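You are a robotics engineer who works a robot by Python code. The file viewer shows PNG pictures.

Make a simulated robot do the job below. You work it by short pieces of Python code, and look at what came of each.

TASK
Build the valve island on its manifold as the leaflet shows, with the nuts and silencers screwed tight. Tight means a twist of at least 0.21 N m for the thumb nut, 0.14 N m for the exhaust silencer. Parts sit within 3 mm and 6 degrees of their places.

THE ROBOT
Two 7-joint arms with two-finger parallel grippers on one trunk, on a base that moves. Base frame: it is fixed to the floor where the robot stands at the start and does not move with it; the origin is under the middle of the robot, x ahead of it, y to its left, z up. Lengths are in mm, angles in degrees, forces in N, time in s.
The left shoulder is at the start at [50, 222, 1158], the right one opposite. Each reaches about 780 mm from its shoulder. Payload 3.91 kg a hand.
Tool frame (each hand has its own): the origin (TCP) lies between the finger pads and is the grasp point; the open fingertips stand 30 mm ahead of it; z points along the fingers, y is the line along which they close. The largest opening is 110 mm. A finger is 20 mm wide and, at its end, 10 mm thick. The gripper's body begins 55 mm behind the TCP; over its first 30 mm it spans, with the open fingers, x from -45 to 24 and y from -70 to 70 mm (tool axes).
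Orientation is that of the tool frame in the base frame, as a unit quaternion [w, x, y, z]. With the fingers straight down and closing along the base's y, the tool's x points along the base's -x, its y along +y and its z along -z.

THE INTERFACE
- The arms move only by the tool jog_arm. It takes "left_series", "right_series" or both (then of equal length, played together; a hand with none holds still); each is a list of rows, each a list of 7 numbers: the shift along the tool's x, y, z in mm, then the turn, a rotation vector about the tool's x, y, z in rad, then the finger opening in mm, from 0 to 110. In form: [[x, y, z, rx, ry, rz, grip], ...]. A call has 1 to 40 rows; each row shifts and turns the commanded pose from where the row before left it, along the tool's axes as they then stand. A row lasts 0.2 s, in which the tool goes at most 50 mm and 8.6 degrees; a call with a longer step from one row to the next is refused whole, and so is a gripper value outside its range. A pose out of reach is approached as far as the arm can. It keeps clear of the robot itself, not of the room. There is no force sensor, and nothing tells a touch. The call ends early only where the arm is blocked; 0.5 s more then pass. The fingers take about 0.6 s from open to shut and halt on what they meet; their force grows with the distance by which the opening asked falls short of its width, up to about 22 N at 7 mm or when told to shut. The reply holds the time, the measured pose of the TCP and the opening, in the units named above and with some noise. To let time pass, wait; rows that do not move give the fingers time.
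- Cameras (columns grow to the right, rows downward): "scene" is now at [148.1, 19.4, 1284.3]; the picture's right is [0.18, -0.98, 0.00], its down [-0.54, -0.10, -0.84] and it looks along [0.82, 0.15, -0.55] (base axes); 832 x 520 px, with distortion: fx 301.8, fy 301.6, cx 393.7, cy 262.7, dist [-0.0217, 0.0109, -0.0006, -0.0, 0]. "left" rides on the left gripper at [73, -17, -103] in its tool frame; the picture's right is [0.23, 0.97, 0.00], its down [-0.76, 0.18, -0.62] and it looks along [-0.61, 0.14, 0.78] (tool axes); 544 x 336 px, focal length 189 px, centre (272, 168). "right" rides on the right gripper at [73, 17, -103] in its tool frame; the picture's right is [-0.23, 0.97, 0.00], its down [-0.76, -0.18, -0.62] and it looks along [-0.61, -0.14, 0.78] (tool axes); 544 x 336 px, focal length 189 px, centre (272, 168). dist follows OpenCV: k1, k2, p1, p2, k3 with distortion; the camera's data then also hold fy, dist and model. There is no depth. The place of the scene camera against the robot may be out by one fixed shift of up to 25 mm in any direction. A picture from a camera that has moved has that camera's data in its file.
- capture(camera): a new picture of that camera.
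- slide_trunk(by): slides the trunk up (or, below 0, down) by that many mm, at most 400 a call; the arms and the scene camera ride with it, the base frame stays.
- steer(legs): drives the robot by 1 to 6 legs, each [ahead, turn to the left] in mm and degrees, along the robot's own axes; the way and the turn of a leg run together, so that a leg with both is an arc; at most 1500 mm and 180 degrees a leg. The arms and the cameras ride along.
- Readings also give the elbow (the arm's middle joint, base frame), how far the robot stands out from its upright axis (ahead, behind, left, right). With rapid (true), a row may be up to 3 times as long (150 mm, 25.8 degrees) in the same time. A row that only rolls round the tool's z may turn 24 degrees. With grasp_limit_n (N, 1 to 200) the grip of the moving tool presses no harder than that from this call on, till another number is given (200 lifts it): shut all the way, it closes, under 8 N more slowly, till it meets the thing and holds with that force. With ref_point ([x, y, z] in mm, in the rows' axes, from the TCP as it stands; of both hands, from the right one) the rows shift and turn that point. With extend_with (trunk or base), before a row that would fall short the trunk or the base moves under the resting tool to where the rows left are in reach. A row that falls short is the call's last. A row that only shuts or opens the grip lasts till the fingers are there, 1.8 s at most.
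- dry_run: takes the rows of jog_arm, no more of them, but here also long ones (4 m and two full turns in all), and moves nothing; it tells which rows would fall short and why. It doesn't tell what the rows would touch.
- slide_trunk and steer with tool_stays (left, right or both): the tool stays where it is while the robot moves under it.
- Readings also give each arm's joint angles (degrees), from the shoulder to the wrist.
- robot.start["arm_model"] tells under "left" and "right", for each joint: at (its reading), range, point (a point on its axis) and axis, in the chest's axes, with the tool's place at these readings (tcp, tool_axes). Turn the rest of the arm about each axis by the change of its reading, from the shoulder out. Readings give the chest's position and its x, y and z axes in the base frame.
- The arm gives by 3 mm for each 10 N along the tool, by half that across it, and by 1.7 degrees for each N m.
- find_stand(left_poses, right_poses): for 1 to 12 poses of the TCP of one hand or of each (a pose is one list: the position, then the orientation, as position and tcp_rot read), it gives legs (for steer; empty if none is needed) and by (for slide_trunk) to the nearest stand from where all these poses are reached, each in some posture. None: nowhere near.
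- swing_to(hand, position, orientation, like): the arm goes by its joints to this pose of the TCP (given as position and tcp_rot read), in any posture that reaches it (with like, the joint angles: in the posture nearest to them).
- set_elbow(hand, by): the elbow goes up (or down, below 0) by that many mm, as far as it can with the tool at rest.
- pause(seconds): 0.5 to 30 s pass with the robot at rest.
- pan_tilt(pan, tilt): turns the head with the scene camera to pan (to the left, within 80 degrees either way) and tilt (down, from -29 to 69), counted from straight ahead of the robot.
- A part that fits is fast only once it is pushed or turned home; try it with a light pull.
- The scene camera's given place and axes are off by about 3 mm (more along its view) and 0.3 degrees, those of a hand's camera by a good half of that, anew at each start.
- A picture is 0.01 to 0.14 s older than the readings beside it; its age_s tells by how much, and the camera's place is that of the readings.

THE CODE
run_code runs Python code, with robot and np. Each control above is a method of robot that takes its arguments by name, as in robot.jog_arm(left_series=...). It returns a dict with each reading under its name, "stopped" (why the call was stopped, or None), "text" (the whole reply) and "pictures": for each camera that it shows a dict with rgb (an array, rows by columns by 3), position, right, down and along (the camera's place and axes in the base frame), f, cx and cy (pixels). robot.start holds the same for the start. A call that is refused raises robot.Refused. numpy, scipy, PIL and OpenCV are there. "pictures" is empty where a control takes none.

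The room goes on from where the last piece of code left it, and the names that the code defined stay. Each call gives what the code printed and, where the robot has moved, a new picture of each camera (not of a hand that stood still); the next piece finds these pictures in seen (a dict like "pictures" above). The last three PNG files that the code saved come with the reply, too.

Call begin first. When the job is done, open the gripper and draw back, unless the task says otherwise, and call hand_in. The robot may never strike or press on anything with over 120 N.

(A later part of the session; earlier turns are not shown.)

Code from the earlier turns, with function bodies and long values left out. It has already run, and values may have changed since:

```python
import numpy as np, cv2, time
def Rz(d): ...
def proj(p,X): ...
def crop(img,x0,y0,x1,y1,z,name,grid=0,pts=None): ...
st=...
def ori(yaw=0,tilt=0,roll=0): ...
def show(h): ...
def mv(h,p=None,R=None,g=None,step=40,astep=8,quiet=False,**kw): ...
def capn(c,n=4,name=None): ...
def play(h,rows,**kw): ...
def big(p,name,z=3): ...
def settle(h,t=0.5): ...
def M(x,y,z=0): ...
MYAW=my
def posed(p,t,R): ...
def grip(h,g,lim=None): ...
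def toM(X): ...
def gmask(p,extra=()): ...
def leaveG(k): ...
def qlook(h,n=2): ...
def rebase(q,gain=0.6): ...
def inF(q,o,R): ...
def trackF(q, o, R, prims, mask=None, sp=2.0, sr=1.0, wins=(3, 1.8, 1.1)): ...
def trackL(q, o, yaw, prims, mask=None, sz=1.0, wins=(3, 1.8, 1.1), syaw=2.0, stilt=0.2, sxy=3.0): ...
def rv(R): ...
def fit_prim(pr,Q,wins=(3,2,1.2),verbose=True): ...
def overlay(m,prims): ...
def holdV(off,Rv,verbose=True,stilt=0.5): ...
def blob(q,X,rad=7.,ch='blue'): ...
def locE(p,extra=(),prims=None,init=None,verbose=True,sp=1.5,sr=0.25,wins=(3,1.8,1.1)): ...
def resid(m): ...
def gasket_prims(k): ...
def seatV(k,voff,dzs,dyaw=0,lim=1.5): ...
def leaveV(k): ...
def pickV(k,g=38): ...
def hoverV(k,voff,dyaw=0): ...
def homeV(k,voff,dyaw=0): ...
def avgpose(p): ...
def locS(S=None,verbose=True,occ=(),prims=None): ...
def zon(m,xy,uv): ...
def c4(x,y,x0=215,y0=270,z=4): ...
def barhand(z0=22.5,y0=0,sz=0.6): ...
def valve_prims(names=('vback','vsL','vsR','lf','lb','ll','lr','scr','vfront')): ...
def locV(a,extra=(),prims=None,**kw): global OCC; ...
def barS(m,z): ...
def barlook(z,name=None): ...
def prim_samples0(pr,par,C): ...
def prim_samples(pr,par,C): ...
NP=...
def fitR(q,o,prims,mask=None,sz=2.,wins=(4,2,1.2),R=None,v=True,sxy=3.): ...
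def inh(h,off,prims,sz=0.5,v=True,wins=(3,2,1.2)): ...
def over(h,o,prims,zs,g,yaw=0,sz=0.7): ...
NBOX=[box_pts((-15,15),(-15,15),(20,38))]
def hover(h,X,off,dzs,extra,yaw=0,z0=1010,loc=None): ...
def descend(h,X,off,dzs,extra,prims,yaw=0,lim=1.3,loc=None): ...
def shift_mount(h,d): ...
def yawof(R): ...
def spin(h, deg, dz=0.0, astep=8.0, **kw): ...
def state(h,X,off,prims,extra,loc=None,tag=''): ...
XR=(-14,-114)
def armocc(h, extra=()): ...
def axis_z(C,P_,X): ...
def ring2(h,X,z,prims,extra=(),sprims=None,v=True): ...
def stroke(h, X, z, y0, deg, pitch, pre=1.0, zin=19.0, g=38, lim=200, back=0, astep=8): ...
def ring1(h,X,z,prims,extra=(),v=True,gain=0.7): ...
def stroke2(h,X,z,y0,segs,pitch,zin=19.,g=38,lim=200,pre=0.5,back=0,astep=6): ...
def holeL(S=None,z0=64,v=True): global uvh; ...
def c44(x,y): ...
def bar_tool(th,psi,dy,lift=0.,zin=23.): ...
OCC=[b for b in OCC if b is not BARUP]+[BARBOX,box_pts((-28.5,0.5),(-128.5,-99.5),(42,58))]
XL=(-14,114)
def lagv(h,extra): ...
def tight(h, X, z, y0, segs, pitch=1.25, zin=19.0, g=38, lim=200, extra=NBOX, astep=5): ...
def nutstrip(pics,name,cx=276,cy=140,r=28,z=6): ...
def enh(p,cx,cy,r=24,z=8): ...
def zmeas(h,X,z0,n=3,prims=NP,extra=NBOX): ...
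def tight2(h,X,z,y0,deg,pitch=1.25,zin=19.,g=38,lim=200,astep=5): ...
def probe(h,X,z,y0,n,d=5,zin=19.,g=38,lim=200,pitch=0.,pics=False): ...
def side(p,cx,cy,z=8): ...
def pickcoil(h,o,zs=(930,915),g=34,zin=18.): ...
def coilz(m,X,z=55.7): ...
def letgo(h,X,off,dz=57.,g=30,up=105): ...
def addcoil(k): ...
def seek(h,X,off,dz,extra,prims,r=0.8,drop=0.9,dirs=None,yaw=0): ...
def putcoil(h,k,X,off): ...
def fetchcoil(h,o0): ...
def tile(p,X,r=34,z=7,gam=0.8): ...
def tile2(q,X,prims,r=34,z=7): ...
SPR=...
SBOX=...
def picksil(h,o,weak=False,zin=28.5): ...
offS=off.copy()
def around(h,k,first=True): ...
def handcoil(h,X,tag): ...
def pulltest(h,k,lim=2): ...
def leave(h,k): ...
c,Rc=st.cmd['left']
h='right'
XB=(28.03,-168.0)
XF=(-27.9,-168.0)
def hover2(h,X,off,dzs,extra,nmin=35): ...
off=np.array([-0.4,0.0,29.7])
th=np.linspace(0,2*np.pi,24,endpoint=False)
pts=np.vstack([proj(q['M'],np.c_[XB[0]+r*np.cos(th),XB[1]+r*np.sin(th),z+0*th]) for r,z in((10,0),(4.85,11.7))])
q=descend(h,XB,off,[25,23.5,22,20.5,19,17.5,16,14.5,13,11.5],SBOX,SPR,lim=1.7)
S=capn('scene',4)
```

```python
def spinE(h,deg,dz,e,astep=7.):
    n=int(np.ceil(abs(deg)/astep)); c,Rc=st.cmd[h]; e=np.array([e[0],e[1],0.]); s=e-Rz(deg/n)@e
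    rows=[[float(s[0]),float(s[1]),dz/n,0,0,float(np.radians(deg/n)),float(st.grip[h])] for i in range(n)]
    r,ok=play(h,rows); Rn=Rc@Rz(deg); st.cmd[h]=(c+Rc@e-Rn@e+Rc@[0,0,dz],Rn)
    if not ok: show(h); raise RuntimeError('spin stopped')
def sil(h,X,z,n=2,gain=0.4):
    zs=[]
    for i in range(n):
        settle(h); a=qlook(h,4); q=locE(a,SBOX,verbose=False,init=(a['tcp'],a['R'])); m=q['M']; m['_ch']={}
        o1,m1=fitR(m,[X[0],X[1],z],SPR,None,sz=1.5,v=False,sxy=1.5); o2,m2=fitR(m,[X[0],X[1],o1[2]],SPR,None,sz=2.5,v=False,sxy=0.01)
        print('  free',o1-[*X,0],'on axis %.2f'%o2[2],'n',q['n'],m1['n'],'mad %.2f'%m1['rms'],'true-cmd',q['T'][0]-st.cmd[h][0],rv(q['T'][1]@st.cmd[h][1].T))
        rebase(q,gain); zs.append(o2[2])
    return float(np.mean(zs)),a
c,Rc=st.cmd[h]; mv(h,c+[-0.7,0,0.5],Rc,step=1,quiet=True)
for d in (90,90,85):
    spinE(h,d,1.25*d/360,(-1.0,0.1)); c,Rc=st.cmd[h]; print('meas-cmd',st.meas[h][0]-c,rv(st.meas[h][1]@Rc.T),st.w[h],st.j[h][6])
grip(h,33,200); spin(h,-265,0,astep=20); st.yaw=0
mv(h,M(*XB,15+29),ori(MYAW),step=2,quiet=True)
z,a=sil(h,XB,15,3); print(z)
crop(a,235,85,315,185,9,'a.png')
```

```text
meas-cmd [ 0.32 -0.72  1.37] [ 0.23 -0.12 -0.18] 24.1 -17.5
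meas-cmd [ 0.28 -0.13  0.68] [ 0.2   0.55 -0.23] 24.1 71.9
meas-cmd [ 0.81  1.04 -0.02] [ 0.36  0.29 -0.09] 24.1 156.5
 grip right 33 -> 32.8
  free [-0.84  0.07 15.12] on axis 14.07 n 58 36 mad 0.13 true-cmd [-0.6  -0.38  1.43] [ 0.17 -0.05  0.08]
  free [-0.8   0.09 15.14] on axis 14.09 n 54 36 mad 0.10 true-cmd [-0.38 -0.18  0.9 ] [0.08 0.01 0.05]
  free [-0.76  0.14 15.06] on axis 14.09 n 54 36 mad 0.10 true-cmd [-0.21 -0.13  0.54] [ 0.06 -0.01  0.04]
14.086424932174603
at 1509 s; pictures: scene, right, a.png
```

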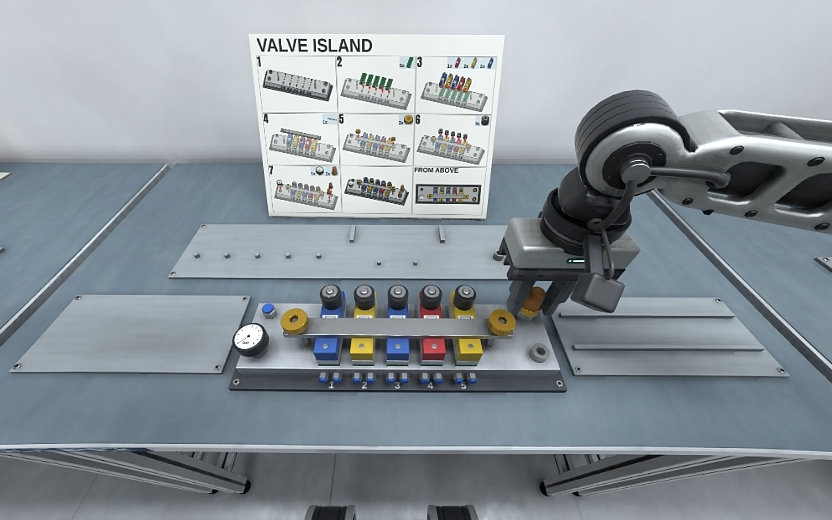

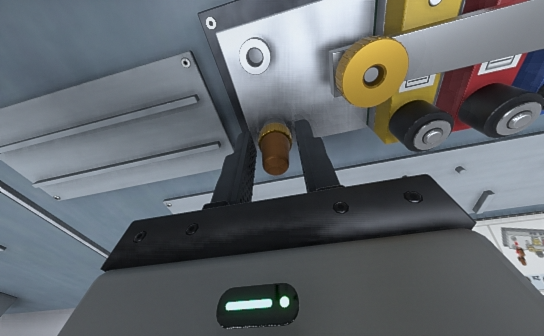

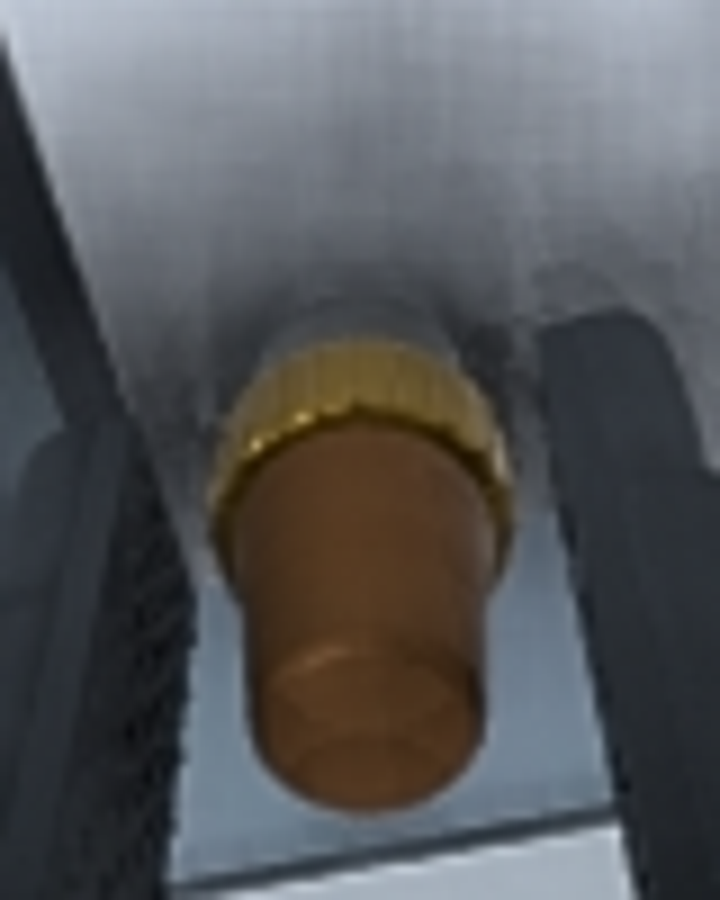

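```python
def sstroke(h,X,z,y0,segs,pitch=1.25,zin=28.5,g=33,astep=7):
    mv(h,M(X[0],X[1],z+zin),ori(MYAW),step=2,quiet=True)
    spin(h,-y0,0,astep=15); settle(h); grip(h,0,200); L=[]
    for d in segs:
        spin(h,d,pitch*d/360,astep=astep); c,Rc=st.cmd[h]; L.append((rv(st.meas[h][1]@Rc.T)[2],st.w[h],(st.meas[h][0]-c)[2]))
    L=np.array(L); print('  lag',L[:,0],'w',L[:,1],'dz',L[:,2],'j7',st.j[h][6])
    grip(h,g,200); spin(h,y0-sum(segs),0,astep=20)
for k in range(2):
    sstroke(h,XB,z,55,[64]*5)
    mv(h,M(*XB,z-1+29),ori(MYAW),step=2,quiet=True)
    z,a=sil(h,XB,z-1,2); print('z',z)
crop(a,235,85,315,185,9,'a.png')
```

```text
grip right 0 -> 23.5
  lag [ 0.02 -0.16 -0.36 -0.14  0.32] w [23.5 23.5 23.5 23.5 23.5] dz [ 0.69 -0.89 -0.86 -1.34 -1.32] j7 156.3
 grip right 33 -> 33.0
  free [-0.78  0.03 14.  ] on axis 13.02 n 53 35 mad 0.14 true-cmd [-0.32 -0.19  1.87] [ 0.08 -0.29 -0.01]
  free [-0.81  0.09 14.01] on axis 12.99 n 53 35 mad 0.12 true-cmd [-0.21 -0.05  1.08] [ 0.06 -0.17 -0.02]
z 13.005119686353918
 grip right 0 -> 24.0
  lag [ 0.02 -0.41 -0.36 -0.25  0.07] w [23.7 23.7 23.7 23.7 23.9] dz [ 0.17 -0.11 -0.68 -0.76 -0.94] j7 156.5
 grip right 33 -> 33.1
  free [-0.73  0.07 12.69] on axis 11.77 n 53 36 mad 0.18 true-cmd [ 0.31 -0.08  1.04] [0.05 0.29 0.07]
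  free [-0.68  0.06 12.67] on axis 11.76 n 53 35 mad 0.17 true-cmd [ 0.15 -0.02  0.64] [0.04 0.17 0.07]
z 11.761605959238999
at 1548 s; pictures: scene, right, a.png
```

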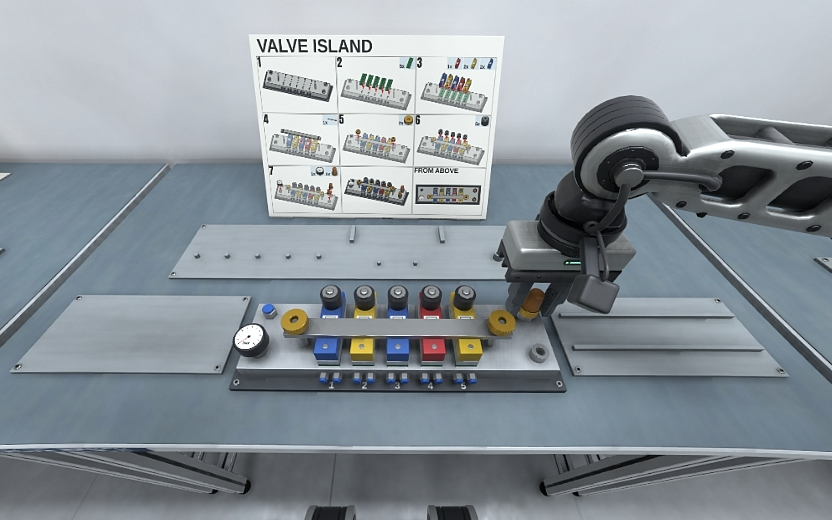

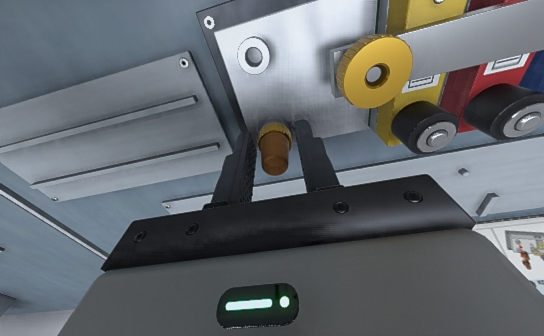

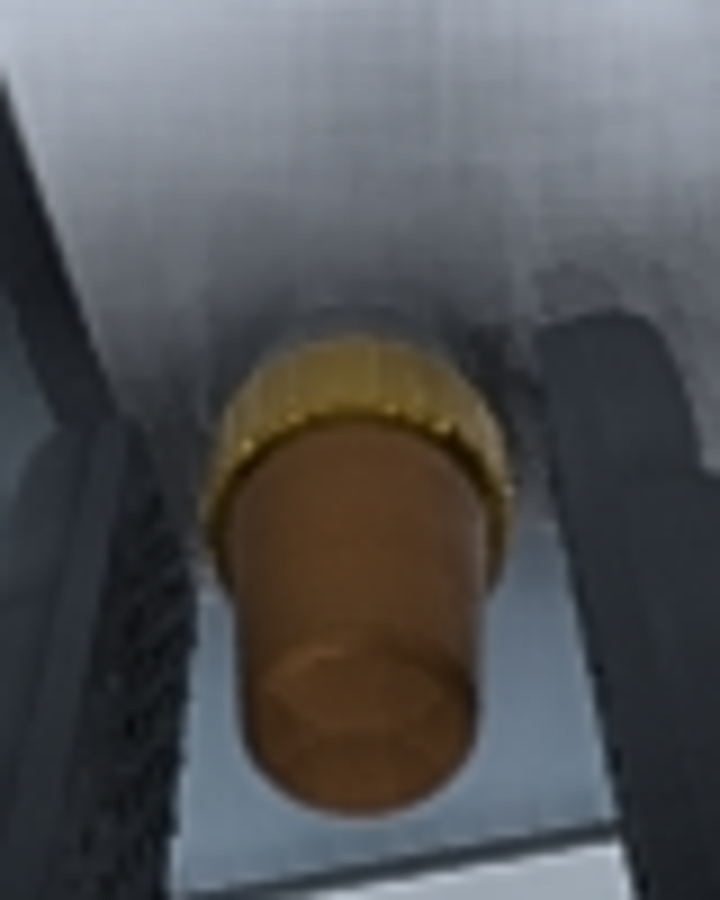

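```python
sstroke(h,XB,z,55,[12]*16,pitch=0.6,astep=6)
mv(h,M(*XB,z-0.4+29),ori(MYAW),step=2,quiet=True)
z,a=sil(h,XB,z-0.4,2); print('z',z)
```

```text
grip right 0 -> 23.7
  lag [ 0.05 -0.05 -0.27 -0.01 -0.19 -0.35  0.05  0.08 -0.05 -0.11 -0.11 -0.03  0.4   0.08  0.33  0.31] w [23.7 23.7 23.7 23.7 23.7 23.7 23.7 23.7 23.7 23.7 23.7 23.7 23.7 23.7 23.7 24.2] dz [-0.09 -0.07 -0.05 -0.13 -0.11 -0.19 -0.17 -0.25 -0.33 -0.31 -0.29 -0.37 -0.35 -0.33 -0.31 -0.49] j7 28.7
 grip right 33 -> 33.1
  free [-0.69  0.02 12.01] on axis 11.13 n 62 35 mad 0.16 true-cmd [-0.21  0.2   0.31] [ 0.3  -0.15  0.21]
  free [-0.74  0.11 12.12] on axis 11.21 n 55 35 mad 0.11 true-cmd [-0.18  0.21  0.27] [ 0.13 -0.09  0.14]
z 11.171985748854729
at 1566 s; pictures: scene
```

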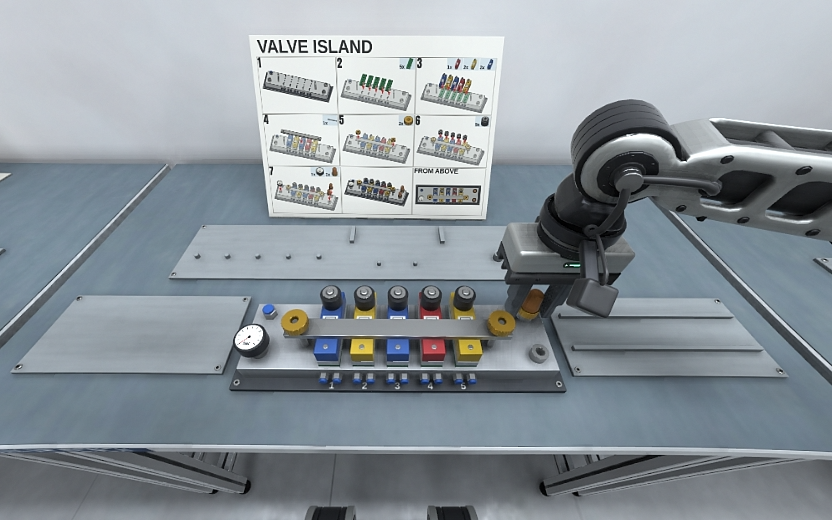

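```python
L,P=probe(h,XB,z,50,20,d=5,zin=28.5,g=33)
mv(h,M(*XB,z+29),ori(MYAW),step=2,quiet=True)
z,a=sil(h,XB,z,2); print('z',z)
```

```text
grip right 0 -> 24.1
right open lag 0.05
 lag [ 0.16  0.02 -0.1   0.08  0.25 -0.07 -0.    0.38  0.13  0.11  0.38  0.1   0.51  0.24 -0.16  0.24  0.37  0.25  0.32  0.32]
 j7  [0.3 0.1 0.  0.3 0.5 0.1 0.2 0.5 0.3 0.4 0.7 0.6 1.  0.8 0.3 0.7 0.9 0.8 0.8 0.9]
 w   [24.2 23.9 23.9 23.8 23.9 23.9 23.8 23.9 23.9 24.1 23.7 23.8 24.1 24.1 24.1 23.9 24.1 24.  23.8 23.7]
 grip right 33 -> 32.8
 after: -0.26 0.2
  free [-0.75  0.21 12.25] on axis 11.29 n 56 36 mad 0.15 true-cmd [-0.04 -0.04  0.87] [-0.18 -0.2   0.12]
  free [-0.81  0.21 12.36] on axis 11.35 n 53 36 mad 0.14 true-cmd [-0.13  0.07  0.64] [-0.12 -0.18  0.06]
z 11.31979483741627
at 1584 s; pictures: scene
```

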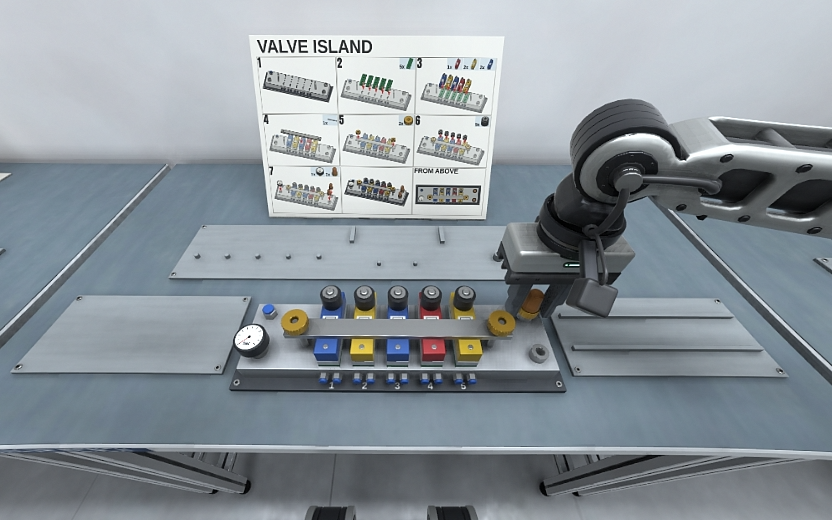

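```python
sstroke(h,XB,11.25,55,[20]*9,pitch=0.,astep=5)
mv(h,M(*XB,11.25+29),ori(MYAW),step=2,quiet=True)
z,a=sil(h,XB,11.2,2); print('z',z)
if z>10.95:
    mv(h,M(*XB,90),ori(MYAW),g=36,step=8,quiet=True); mv(h,M(*XB,120),ori(MYAW),step=20,quiet=True)
    OCC.append(np.array([[XB[0]+x,XB[1]+y,z_] for x in(-11,11) for y in(-11,11) for z_ in(11,50)],float))
    mv(h,[608,-238.6,1010],ori(0),g=38,step=30,quiet=True)
    mv(h,[608,-238.6,965],ori(0),step=15,quiet=True); settle(h); a=qlook(h,3)
    o,m=fitR(posed(a,*a['cmd']),[608.2,-238.6,878.],SPR,gmask(a),sz=0.3,wins=(5,3,1.5))
    u=proj(m,[0,0,18]); x,y=int(u[0]),int(u[1]); crop(a,x-45,y-45,x+45,y+35,10,'a.png',pts=overlay(m,SPR))
```

```text
grip right 0 -> 24.0
  lag [ 0.   -0.22  0.04 -0.04 -0.04 -0.11  0.32  0.51  0.33] w [24.1 24.1 24.1 23.9 24.5 24.5 24.  23.9 23.9] dz [-0.99 -0.99 -0.69 -0.59 -0.09 -0.09 -0.69 -0.69  0.51] j7 16.5
 grip right 33 -> 32.9
  free [-0.8   0.21 12.34] on axis 11.35 n 53 36 mad 0.16 true-cmd [-0.31 -0.15  0.44] [ 0.14 -0.06 -0.02]
  free [-0.79  0.26 12.39] on axis 11.37 n 53 36 mad 0.10 true-cmd [-0.2  -0.02  0.27] [ 0.05 -0.04 -0.  ]
z 11.35972899426585
ring [ 608.67 -237.81  877.95] 28 0.08 [0.15 0.09 0.27]
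at 1606 s; pictures: scene, right, a.png
```

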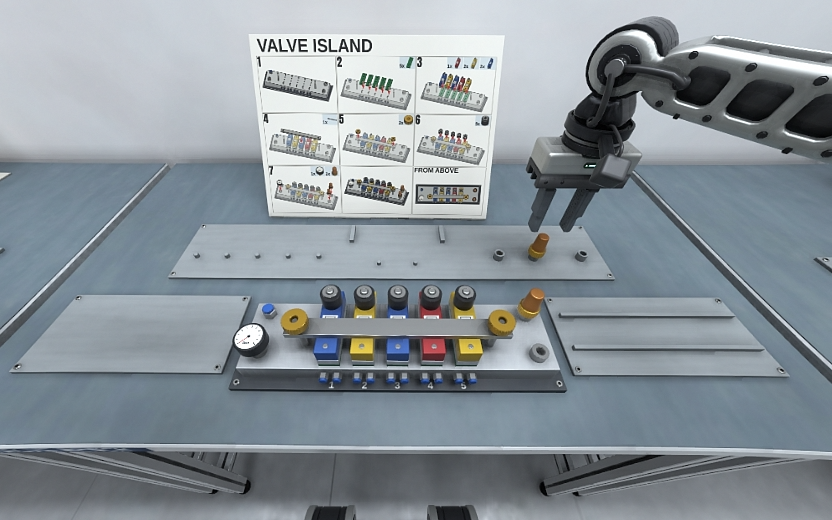

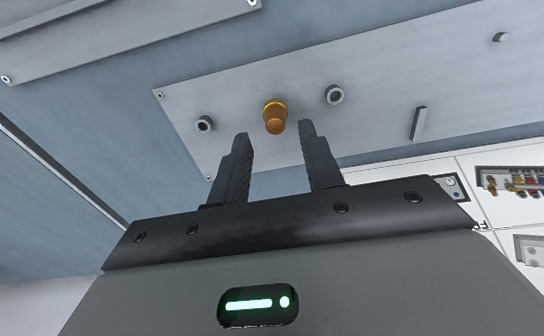

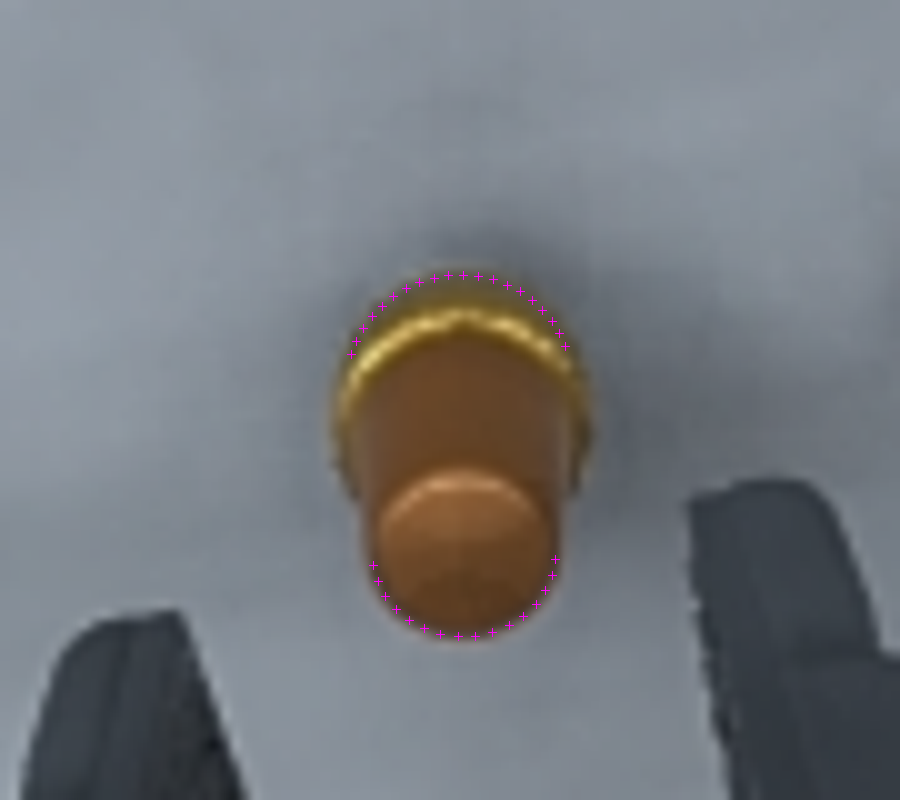

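```python
off,m,a=picksil(h,[608.6,-237.9,878.0])
c,Rc=st.cmd[h]; mv(h,[c[0],c[1],1020],Rc,step=15,quiet=True)
X=(XF[0]-0.5,XF[1]+0.1)
P_=M(*X,0); mv(h,[P_[0],-230,1020],ori(MYAW),step=30,quiet=True); mv(h,[P_[0],P_[1],1020],ori(MYAW),step=20,quiet=True)
mv(h,M(*X,72)-ori(MYAW)@off,ori(MYAW),step=10,quiet=True)
q=hover2(h,X,off,[70,45,32,29,27.5],SBOX)
print(st.j[h]); o,m,a=inh(h,off,SPR,sz=0.3)
big(q,'a.png',2)
```

```text
ring [ 609.04 -237.39  878.39] 32 0.31 [0.16 0.11 0.26]
  meas-cmd [ 0.68 -0.97 -2.1 ]
ring [ 607.69 -237.79  878.79] 33 0.22 [0.15 0.08 0.23]
  meas-cmd [ 1.31 -1.07 -3.2 ]
 in hand [-0.06  0.16 28.02] 35 0.15 [0.17 0.08 0.23]
[ 0.05 -0.3  -1.69]
 grip right 0 -> 23.9
 in hand [ 1.1  -0.03 27.9 ] 35 0.14 [0.17 0.08 0.23]
 in hand [ 1.12 -0.   27.9 ] 36 0.20 [0.17 0.08 0.24]
 in hand [ 1.19 -0.06 27.9 ] 35 0.14 [0.17 0.08 0.23]
 in hand [ 1.12 -0.09 28.05] 35 0.16 [0.16 0.08 0.23]
tcp z at grasp 906.5 907.2940812103307
70 part [ 1.43  0.25 69.32] rot [-0.48  0.37 -0.37] n 135 mad 0.09 sd [0.34 0.39 0.33]
45 part [ 0.73  0.13 45.15] rot [-0.    0.34 -0.36] n 119 mad 0.07 sd [0.28 0.33 0.28]
32 part [ 0.18  0.72 31.86] rot [-0.02  0.4   0.12] n 113 mad 0.09 sd [0.25 0.27 0.28]
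29 part [ 0.15  0.72 29.2 ] rot [-0.06 -0.2   0.11] n 112 mad 0.07 sd [0.25 0.28 0.27]
27.5 part [ 0.13 -0.28 27.94] rot [-0.08 -0.2   0.1 ] n 111 mad 0.07 sd [0.24 0.25 0.28]
[ 79.3  56.1 -82.6 136.9 -95.2  93.2 -99.2]
 in hand [ 1.11 -0.09 27.96] 27 0.24 [0.15 0.11 0.24]
at 1630 s; pictures: scene, right, a.png
```

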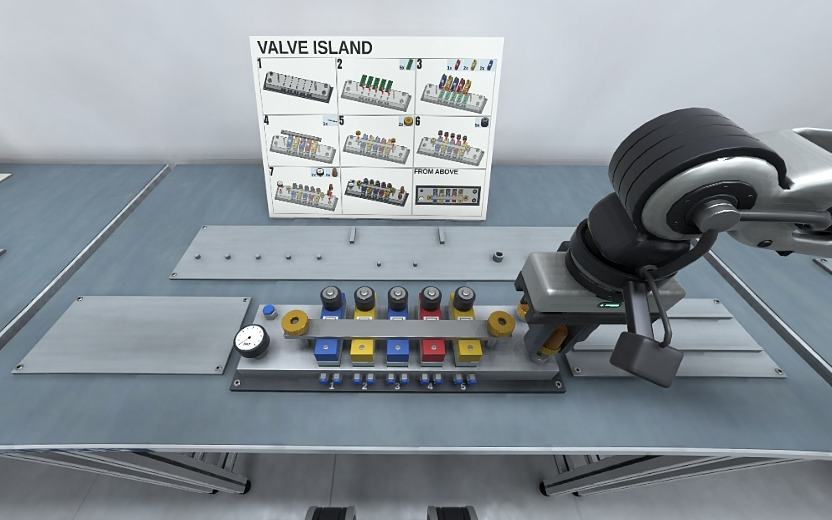

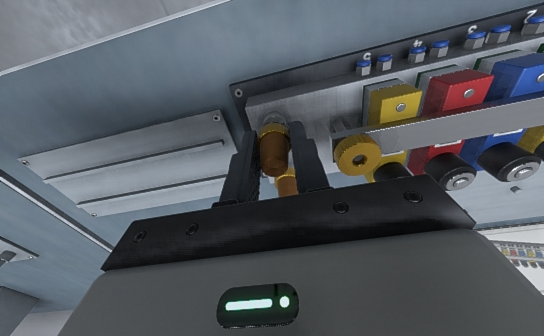

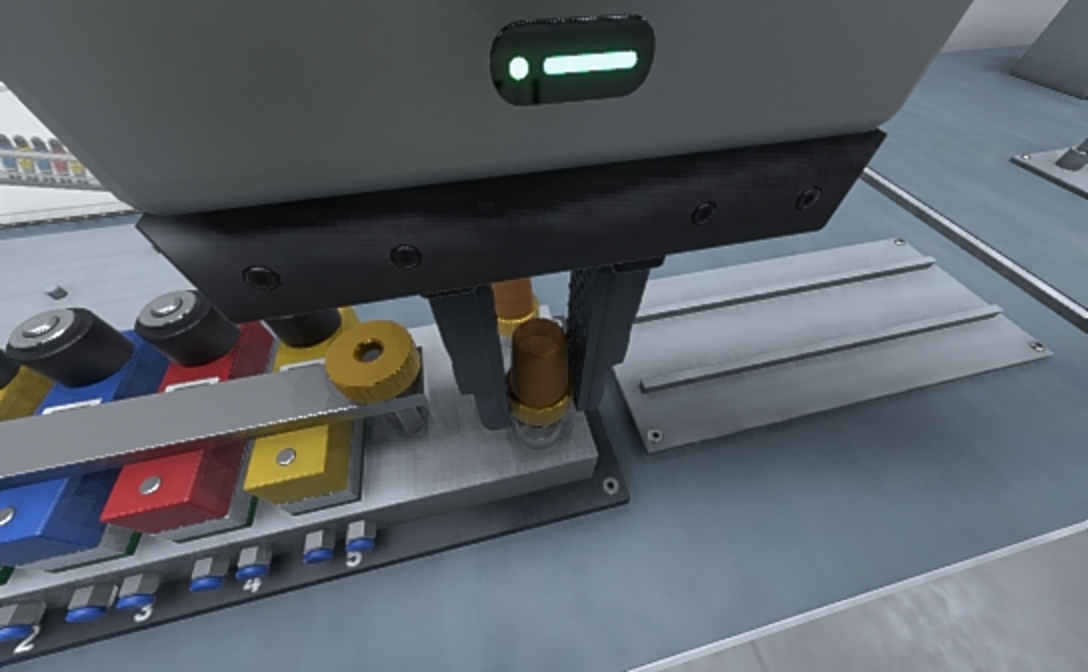

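```python
q=descend(h,X,off,[25,23.5,22,20.5,19,17.5,16,14.5,13],SBOX,SPR,lim=1.7)
```

```text
25 true-cmd [-0.38 -0.36 -0.76] meas-cmd [ 0.95 -1.06 -0.8 ] in hand [ 1.11 -0.17 28.06] part [-0.27 -0.45 24.23]
23.5 true-cmd [-0.4  -0.17 -0.26] meas-cmd [ 0.36  0.79 -0.5 ] in hand [ 1.03 -0.19 28.19] part [-0.19 -0.31 23.1 ]
22 true-cmd [-0.32 -0.3  -0.2 ] meas-cmd [-0.18 -2.7  -0.7 ] in hand [ 1.04 -0.21 28.19] part [-0.14 -0.44 21.66]
20.5 true-cmd [-0.31 -0.32  0.04] meas-cmd [ 0.97 -0.65  0.7 ] in hand [ 1.08 -0.17 28.12] part [-0.16 -0.43 20.46]
19 true-cmd [-0.36 -0.28  0.67] meas-cmd [ 0.09 -0.79  1.2 ] in hand [ 1.18 -0.19 28.02] part [-0.29 -0.42 19.69]
17.5 true-cmd [-0.3  -0.34  0.66] meas-cmd [ 0.5  -0.81 -0.3 ] in hand [ 1.06 -0.16 28.16] part [-0.13 -0.45 18.05]
16 true-cmd [-0.19 -0.32  0.73] meas-cmd [ 0.32 -1.07  0.6 ] in hand [ 1.07 -0.2  28.11] part [-0.   -0.46 16.67]
14.5 true-cmd [ 0.2  -0.03  0.41] meas-cmd [ 2.14 -0.58 -0.7 ] in hand [ 1.1   0.1  27.93] part [ 0.32  0.17 15.02]
13 true-cmd [ 0.22 -0.    1.89] meas-cmd [ 2.14 -0.58  0.8 ] in hand [ 1.06  0.09 27.95] part [ 0.39  0.18 14.98]
stalled
at 1640 s; pictures: scene, right
```

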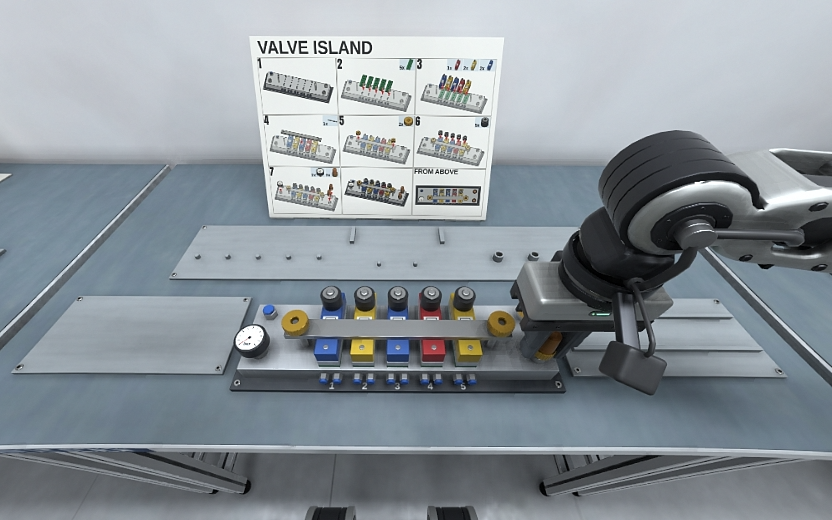

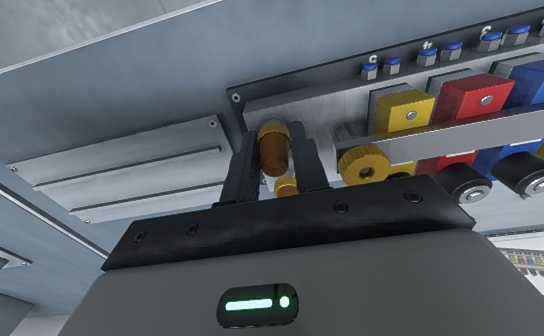

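```python
c,Rc=st.cmd[h]
print(robot.dry_run(right_series=[[0,0,0,0,0,float(np.radians(-21)),0]]*3+[[0,0,0,0,0,float(np.radians(21.2)),0]]*15)['text'])
mv(h,c+[0.2,0,0.5],Rc,step=1,quiet=True)
for d in (85,85,85):
    spinE(h,d,1.25*d/360,(0.85,0.1)); c,Rc=st.cmd[h]; print('meas-cmd',st.meas[h][0]-c,rv(st.meas[h][1]@Rc.T),st.w[h],st.j[h][6])
grip(h,32,200); spin(h,-255,0,astep=15); st.yaw=0
mv(h,M(*XF,14+29),ori(MYAW),step=2,quiet=True)
z,a=sil(h,XF,14,3); print(z)
crop(a,235,95,315,205,9,'a.png')
```

```text
every row is in reach
meas-cmd [ 0.21 -1.55  1.1 ] [ 0.23 -0.11 -0.25] 23.7 -14.2
meas-cmd [ 1.09 -1.13  1.2 ] [ 0.12  0.11 -0.42] 23.7 71.1
meas-cmd [ 0.79 -0.58  2.09] [ 0.41  0.07 -0.  ] 23.7 155.3
 grip right 32 -> 31.7
  free [-0.04  0.19 13.82] on axis 13.72 n 105 36 mad 0.18 true-cmd [-0.64 -0.48  1.75] [ 0.05 -0.11 -0.34]
  free [ 0.06  0.2  13.71] on axis 13.74 n 101 36 mad 0.16 true-cmd [-0.31 -0.23  0.92] [ 0.05 -0.02 -0.2 ]
  free [ 0.09  0.12 13.65] on axis 13.73 n 101 36 mad 0.14 true-cmd [-0.15 -0.24  0.42] [ 0.04  0.01 -0.11]
13.730062485729045
at 1656 s; pictures: scene, right, a.png
```

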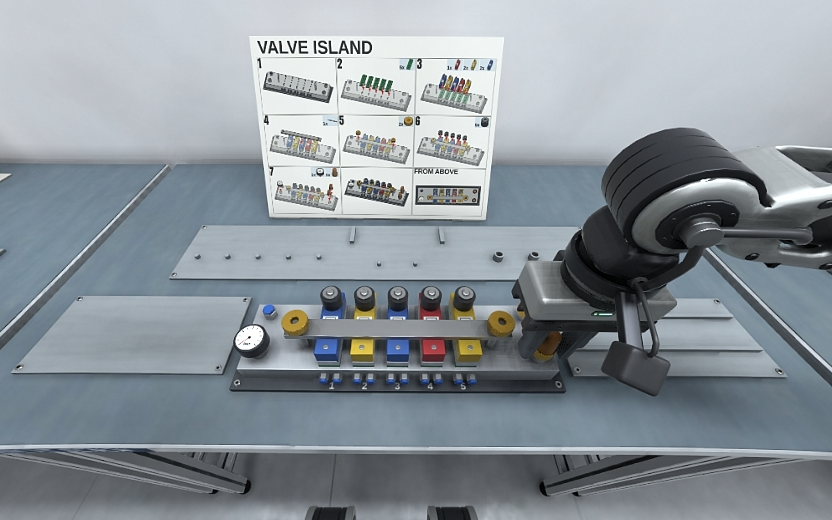

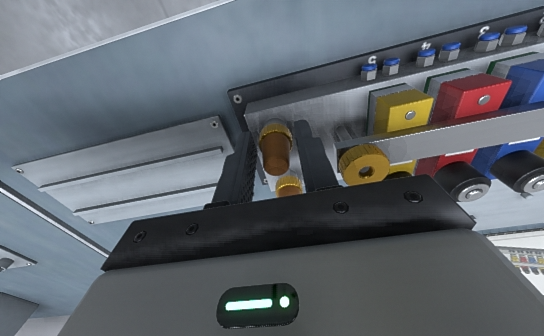

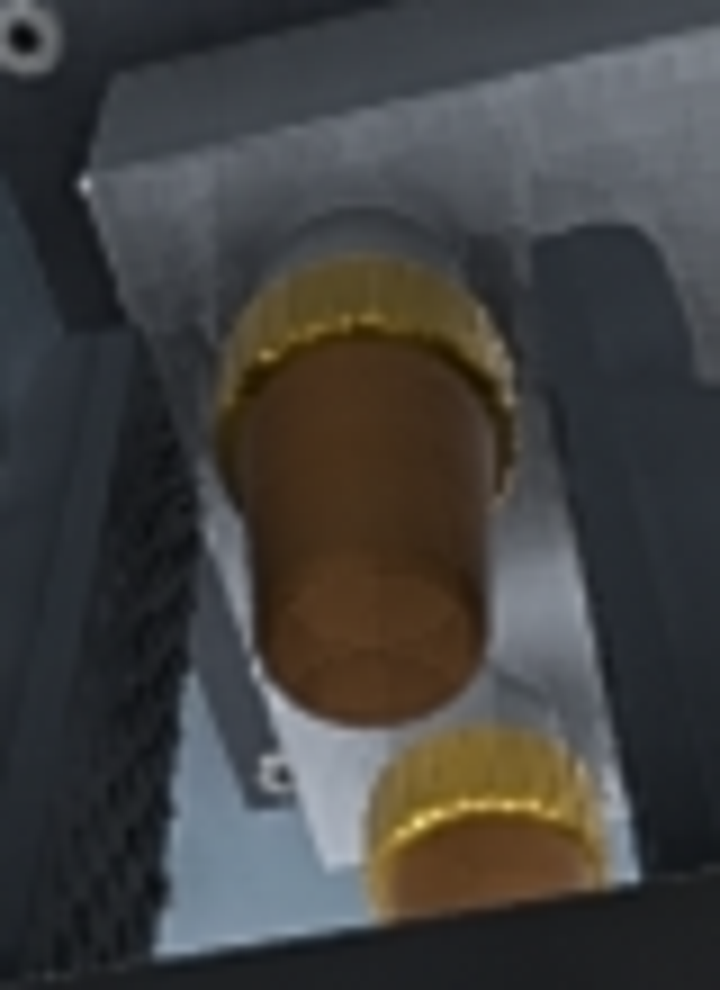

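```python
for k in range(2):
    sstroke(h,XF,z,62,[63]*5,g=32)
    mv(h,M(*XF,z-1+29),ori(MYAW),step=2,quiet=True)
    z,a=sil(h,XF,z-1,2); print('z',z)
crop(a,235,95,315,205,9,'a.png')
```

```text
grip right 0 -> 24.0
  lag [ 0.08 -0.08 -0.05 -0.13  0.  ] w [24. 24. 24. 24. 24.] dz [ 1.44  0.96  1.28 -0.4  -0.28] j7 153.0
 grip right 32 -> 31.9
  free [ 0.05  0.38 12.77] on axis 12.75 n 105 35 mad 0.17 true-cmd [-0.3   0.3   1.74] [-0.31  0.07 -0.19]
  free [ 0.02  0.45 12.79] on axis 12.70 n 105 34 mad 0.10 true-cmd [-0.08  0.22  0.87] [-0.25  0.08 -0.13]
z 12.724310297160834
 grip right 0 -> 23.8
  lag [0.08 0.17 0.2  0.21 0.1 ] w [23.8 23.8 23.8 23.8 23.8] dz [1.05 0.97 0.09 0.11 0.12] j7 152.9
 grip right 32 -> 31.9
  free [-0.08  0.26 11.77] on axis 11.58 n 105 36 mad 0.17 true-cmd [0.07 0.1  1.13] [0.01 0.06 0.05]
  free [-0.22  0.27 11.96] on axis 11.58 n 105 36 mad 0.18 true-cmd [0.02 0.04 0.69] [0.02 0.03 0.03]
z 11.5786761920712
at 1695 s; pictures: scene, a.png
```

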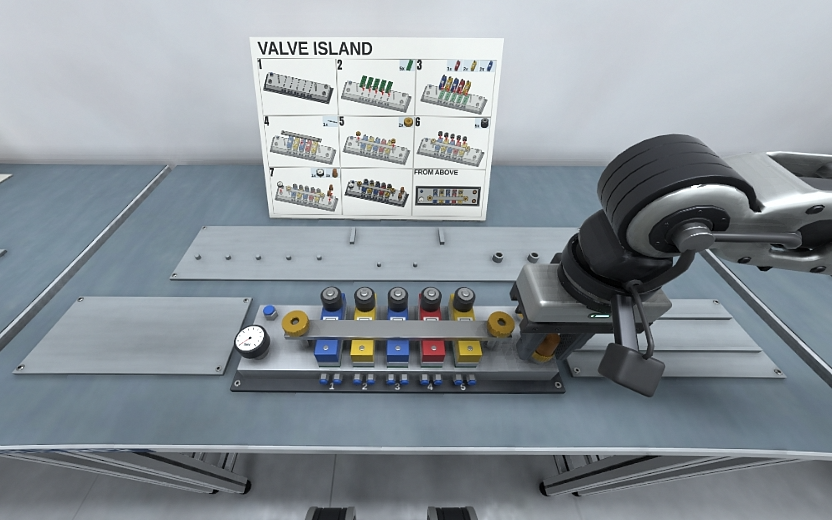

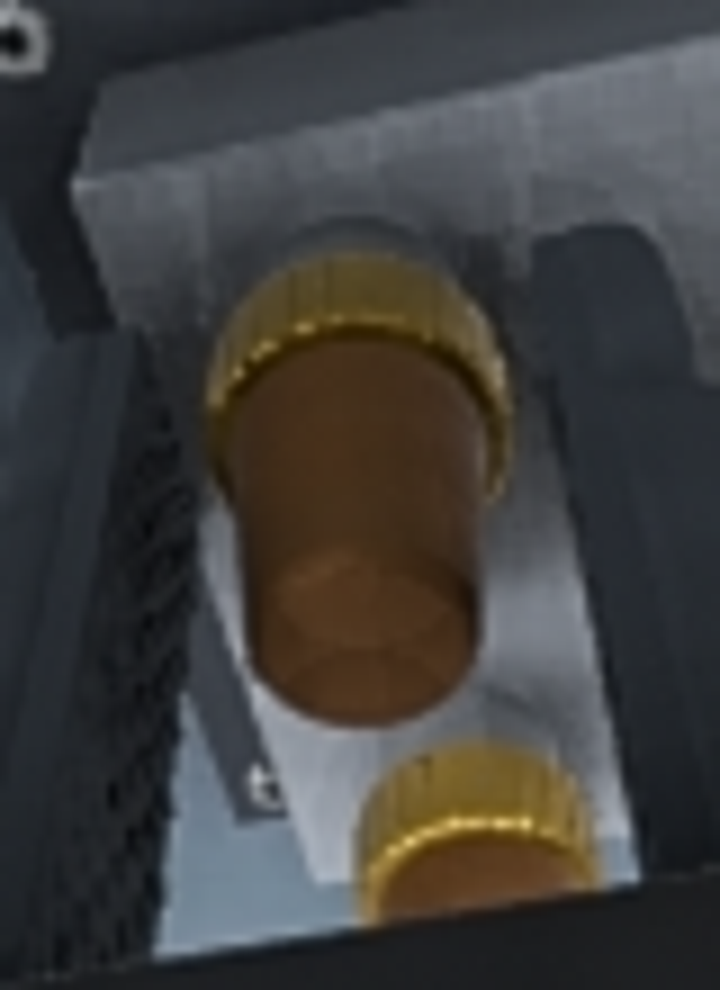

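```python
sstroke(h,XF,z,60,[12]*18,pitch=0.6,astep=6,g=32)
mv(h,M(*XF,z-0.5+29),ori(MYAW),step=2,quiet=True)
z,a=sil(h,XF,z-0.5,2); print('z',z)
L,P=probe(h,XF,z,50,20,d=5,zin=28.5,g=32)
mv(h,M(*XF,z+29),ori(MYAW),step=2,quiet=True)
z,a=sil(h,XF,z,2); print('z',z)
```

```text
grip right 0 -> 23.9
  lag [ 0.14  0.03  0.31 -0.06  0.36  0.15  0.22 -0.02 -0.23  0.02  0.28  0.15  0.02 -0.06  0.17  0.81  0.64  0.42] w [23.9 23.9 23.9 23.9 23.9 23.9 23.9 23.9 23.9 23.9 23.9 23.9 23.9 23.9 23.9 23.9 23.8 23.5] dz [-0.3  -0.28 -0.36 -0.34 -0.32 -0.4  -0.38 -0.46 -0.44 -0.52 -0.5   0.42  0.44  0.46  0.48  0.4   0.52  0.64] j7 55.7
 grip right 32 -> 31.9
  free [-0.15  0.19 11.24] on axis 11.00 n 101 36 mad 0.18 true-cmd [ 0.23 -0.23  0.73] [ 0.33  0.06 -0.04]
  free [-0.22  0.25 11.38] on axis 11.01 n 101 36 mad 0.17 true-cmd [ 0.11 -0.11  0.51] [ 0.2   0.   -0.04]
z 11.002556796001995
 grip right 0 -> 23.8
right open lag 0.05
 lag [0.98 0.28 0.62 0.95 0.51 0.65 0.61 0.63 0.94 0.58 0.5  0.56 0.97 0.7  0.88 0.46 0.5  0.61 0.8  0.46]
 j7  [0.7 0.2 0.5 0.9 0.6 0.6 0.6 0.8 1.  0.6 0.6 0.7 0.9 0.7 0.9 0.6 0.6 0.9 0.9 0.8]
 w   [24.1 24.  24.  24.  24.  24.  24.  24.  23.9 24.2 23.8 24.  23.8 24.2 24.2 24.1 24.  24.1 24.1 24.1]
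 grip right 32 -> 31.7
 after: 0.10 0.4
  free [ 0.23 -0.33 10.06] on axis 10.54 n 99 36 mad 0.21 true-cmd [ 1.   -0.68 -1.53] [0.06 0.27 0.27]
  free [ 0.21 -0.33 10.05] on axis 10.41 n 99 36 mad 0.20 true-cmd [ 0.58 -0.43 -0.97] [0.04 0.16 0.16]
z 10.47638209777501
at 1733 s; pictures: scene
```

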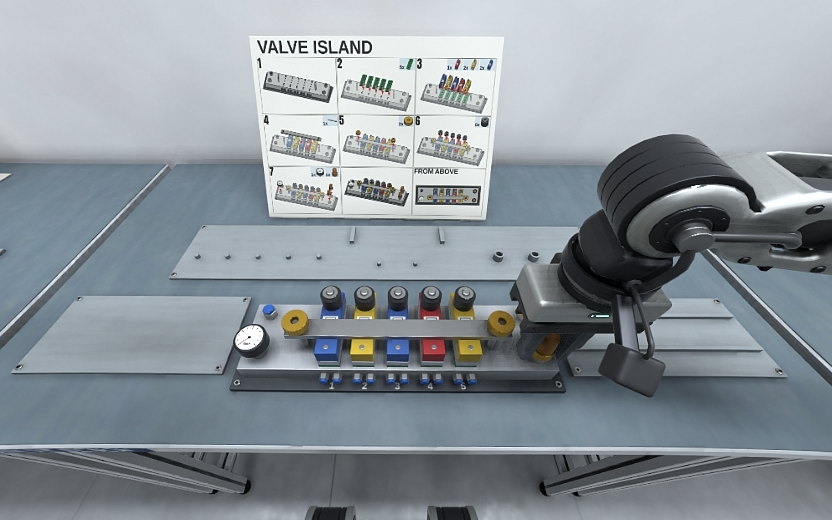

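```python
mv(h,M(*XF,11+34),ori(MYAW),step=2,quiet=True); mv(h,M(*XF,11+29),ori(MYAW),step=2,quiet=True)
z,a=sil(h,XF,11,3); print('z',z)
sstroke(h,XF,11,55,[10]*12,pitch=0.,astep=5,g=32)
mv(h,M(*XF,11+29),ori(MYAW),step=2,quiet=True)
z,a=sil(h,XF,11,3); print('z',z)
```

```text
free [ 0.32 -0.36  9.71] on axis 10.24 n 100 36 mad 0.16 true-cmd [ 0.2  -0.35 -0.06] [0.1  0.3  0.27]
  free [ 0.3  -0.34  9.76] on axis 10.24 n 100 36 mad 0.22 true-cmd [ 0.14 -0.27 -0.01] [0.06 0.19 0.16]
  free [ 0.32 -0.41  9.72] on axis 10.27 n 100 36 mad 0.21 true-cmd [ 0.1  -0.19  0.01] [0.04 0.11 0.1 ]
z 10.253879937672389
 grip right 0 -> 23.7
  lag [ 0.16  0.    0.14 -0.22  0.35 -0.07  0.17 -0.04  0.15  0.18  0.28  0.04] w [23.9 24.  24.  24.1 24.  24.1 24.  24.1 23.7 24.4 23.9 24. ] dz [1.56 1.56 1.46 1.36 1.66 1.06 0.96 0.96 0.96 1.56 2.46 2.46] j7 -33.8
 grip right 32 -> 31.9
  free [ 0.3  -0.4  10.07] on axis 10.60 n 100 36 mad 0.20 true-cmd [-0.16 -0.23 -0.37] [ 0.09 -0.11 -0.12]
  free [ 0.03  0.36 11.24] on axis 11.22 n 101 36 mad 0.15 true-cmd [-0.75  0.76  1.43] [-0.11 -0.27 -0.11]
  free [-0.06  0.44 11.35] on axis 11.16 n 101 36 mad 0.20 true-cmd [-0.43  0.47  0.82] [-0.04 -0.16 -0.06]
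z 10.991310856920078
at 1752 s; pictures: scene
```

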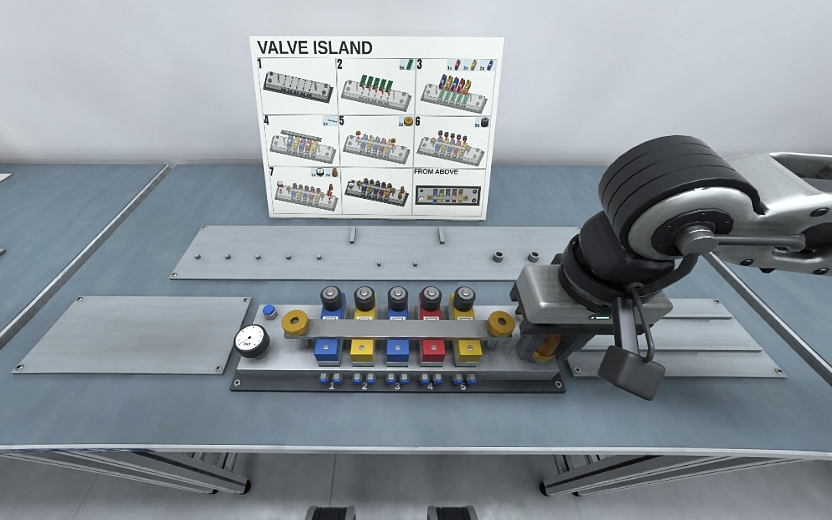

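```python
mv(h,M(*XF,90),ori(MYAW),g=32,step=6,quiet=True); mv(h,M(*XF,115),ori(MYAW),g=37,step=15,quiet=True)
OCC.append(np.array([[XF[0]+x,XF[1]+y,z_] for x in(-11,11) for y in(-11,11) for z_ in(11,50)],float))
OCCn=list(OCC)
mv(h,M(*XR,110),ori(MYAW),step=15,quiet=True)
for dz in (100,92):
    mv(h,M(*XR,dz),ori(MYAW),step=8,quiet=True); z,q,a=ring1(h,XR,56.2,NP,NBOX,gain=0.6); assert abs(z-56.2)<1.5
mv(h,M(*XR,75.3),ori(MYAW),step=5,quiet=True); print(zmeas(h,XR,56.2))
L,P=probe(h,XR,56.2,35,14,g=37); print(zmeas(h,XR,56.2))
```

```text
free fit [ 0.35  0.4  55.62] on axis z 56.11 (off 0.47) n 49 mad 0.16 | true-cmd [-0.68  1.25  2.25] [-0.14 -0.24 -0.16]
free fit [ 0.37  0.52 55.53] on axis z 55.99 (off 0.59) n 48 mad 0.14 | true-cmd [0.56 0.55 0.26] [-0.29 -0.2  -0.2 ]
[56.39 56.13 56.19]
 grip right 0 -> 26.5
right open lag -0.25
 lag [0.23 0.76 0.54 0.61 0.63 0.35 0.24 0.15 0.9  0.4  0.58 0.65 0.46 0.26]
 j7  [0.1 0.5 0.2 0.4 0.4 0.3 0.1 0.  0.6 0.2 0.6 0.6 0.4 0.1]
 w   [26.3 26.2 27.  27.  27.1 27.2 26.7 26.3 26.3 26.6 27.1 27.4 27.3 26.9]
 grip right 37 -> 36.9
 after: 0.26 0.1
[56.16 56.1  56.17]
at 1775 s; pictures: scene, right
```

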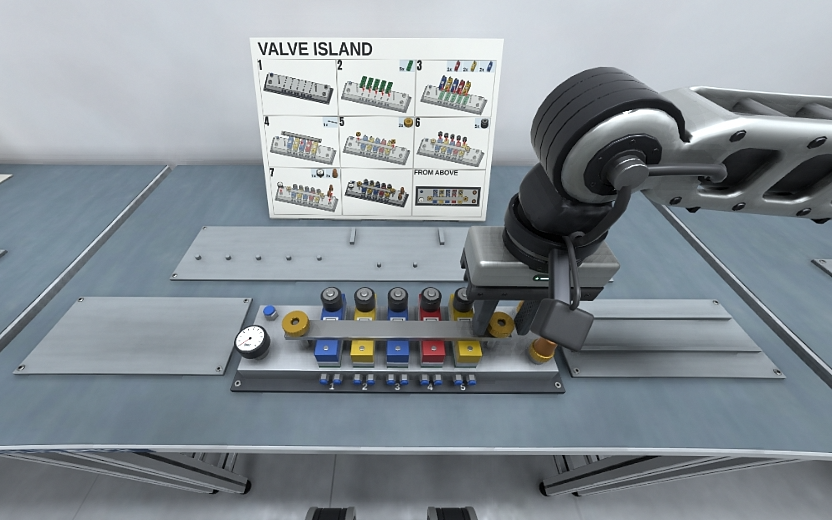

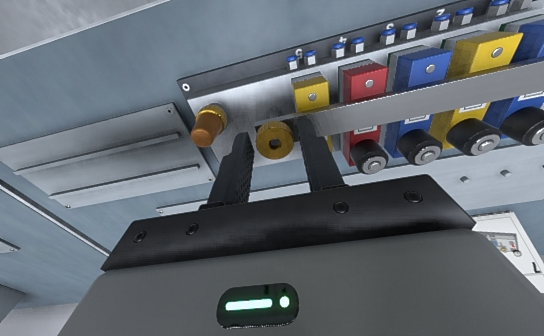

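```python
mv(h,M(*XR,112),ori(MYAW),step=8,quiet=True)
mv(h,M(*XB,112),ori(MYAW),g=34,step=15,quiet=True)
def locS_(h,X):
    a=qlook(h,3); q=locE(a,SBOX,verbose=False,init=(a['tcp'],a['R'])); print('true-cmd',q['T'][0]-st.cmd[h][0],q['n']); rebase(q,0.5)
for dz in (90,70):
    mv(h,M(*XB,dz),ori(MYAW),step=8,quiet=True); settle(h); locS_(h,XB)
mv(h,M(*XB,11.2+29),ori(MYAW),step=5,quiet=True)
z,a=sil(h,XB,11.2,2); print('z',z)
L,P=probe(h,XB,11.2,45,18,d=5,zin=28.5,g=33)
mv(h,M(*XB,11.2+29),ori(MYAW),step=5,quiet=True)
z,a=sil(h,XB,11.2,2); print('z',z)
mv(h,M(*XB,90),ori(MYAW),step=6,quiet=True); mv(h,M(*XB,140),ori(MYAW),g=50,step=20,quiet=True)
mv(h,[480,-350,1060],ori(0),step=35,quiet=True)
h='left'
mv(h,M(*XL,135),ori(MYAW),g=37,step=35,quiet=True)
for dz in (100,92):
    mv(h,M(*XL,dz),ori(MYAW),step=8,quiet=True); z,q,a=ring1(h,XL,56.2,NP,NBOX,gain=0.6); assert abs(z-56.2)<1.5
mv(h,M(*XL,75.3),ori(MYAW),step=5,quiet=True); print(zmeas(h,XL,56.2))
L,P=probe(h,XL,56.2,35,14,g=37); print(zmeas(h,XL,56.2))
```

```text
true-cmd [-0.28 -0.71  1.03] 44
true-cmd [-1.27 -0.36  0.76] 40
  free [-0.82  0.42 12.57] on axis 11.30 n 33 36 mad 0.15 true-cmd [ 0.5  -0.48  0.9 ] [-0.13 -0.08  0.2 ]
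  free [-0.86  0.42 12.57] on axis 11.26 n 33 35 mad 0.14 true-cmd [ 0.25 -0.29  0.63] [-0.08 -0.14  0.12]
z 11.280141298037377
 grip right 0 -> 23.9
right open lag -0.10
 lag [ 0.18  0.15  0.49  0.29 -0.07 -0.    0.05  0.01  0.24 -0.19  0.21 -0.06  0.13  0.19  0.24  0.03  0.38  0.07]
 j7  [ 0.4  0.4  0.7  0.2 -0.   0.1  0.2  0.2  0.5 -0.3  0.3 -0.   0.1  0.3  0.3  0.3  0.6  0.3]
 w   [23.9 23.9 23.8 24.2 24.2 23.9 23.9 23.9 23.9 23.8 23.9 23.9 23.9 23.9 24.1 24.  24.  23.9]
 grip right 33 -> 32.9
 after: -0.62 -0.2
  free [-0.64  0.26 12.02] on axis 11.12 n 35 35 mad 0.18 true-cmd [-0.37 -0.21 -0.36] [ 0.14  0.11 -0.04]
  free [-0.62  0.19 11.95] on axis 11.13 n 35 35 mad 0.16 true-cmd [-0.25 -0.18 -0.32] [ 0.1   0.08 -0.04]
z 11.121427915629592
free fit [ 0.98 -0.23 54.08] on axis z 55.83 (off 0.45) n 49 mad 0.16 | true-cmd [ 0.6  -0.18 -0.25] [ 0.26 -0.14 -0.05]
free fit [ 0.62  0.12 54.83] on axis z 56.01 (off 0.03) n 46 mad 0.11 | true-cmd [ 0.78  0.39 -0.06] [ 0.12 -0.15 -0.07]
[56.32 56.39 56.33]
 grip left 0 -> 26.9
left open lag 0.26
 lag [0.7  0.25 0.4  0.25 1.   0.71 0.36 0.27 0.44 0.4  0.13 0.54 0.59 0.73]
 j7  [ 0.4  0.   0.  -0.1  0.5  0.3 -0.1 -0.1  0.2 -0.1 -0.2  0.2  0.3  0.3]
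 w   [27.3 27.  26.8 26.  26.  26.4 27.  27.2 27.1 26.8 26.4 26.3 26.3 27. ]
 grip left 37 -> 36.8
 after: 0.15 -0.2
[56.44 56.3  56.3 ]
at 1826 s; pictures: scene, right, left
```

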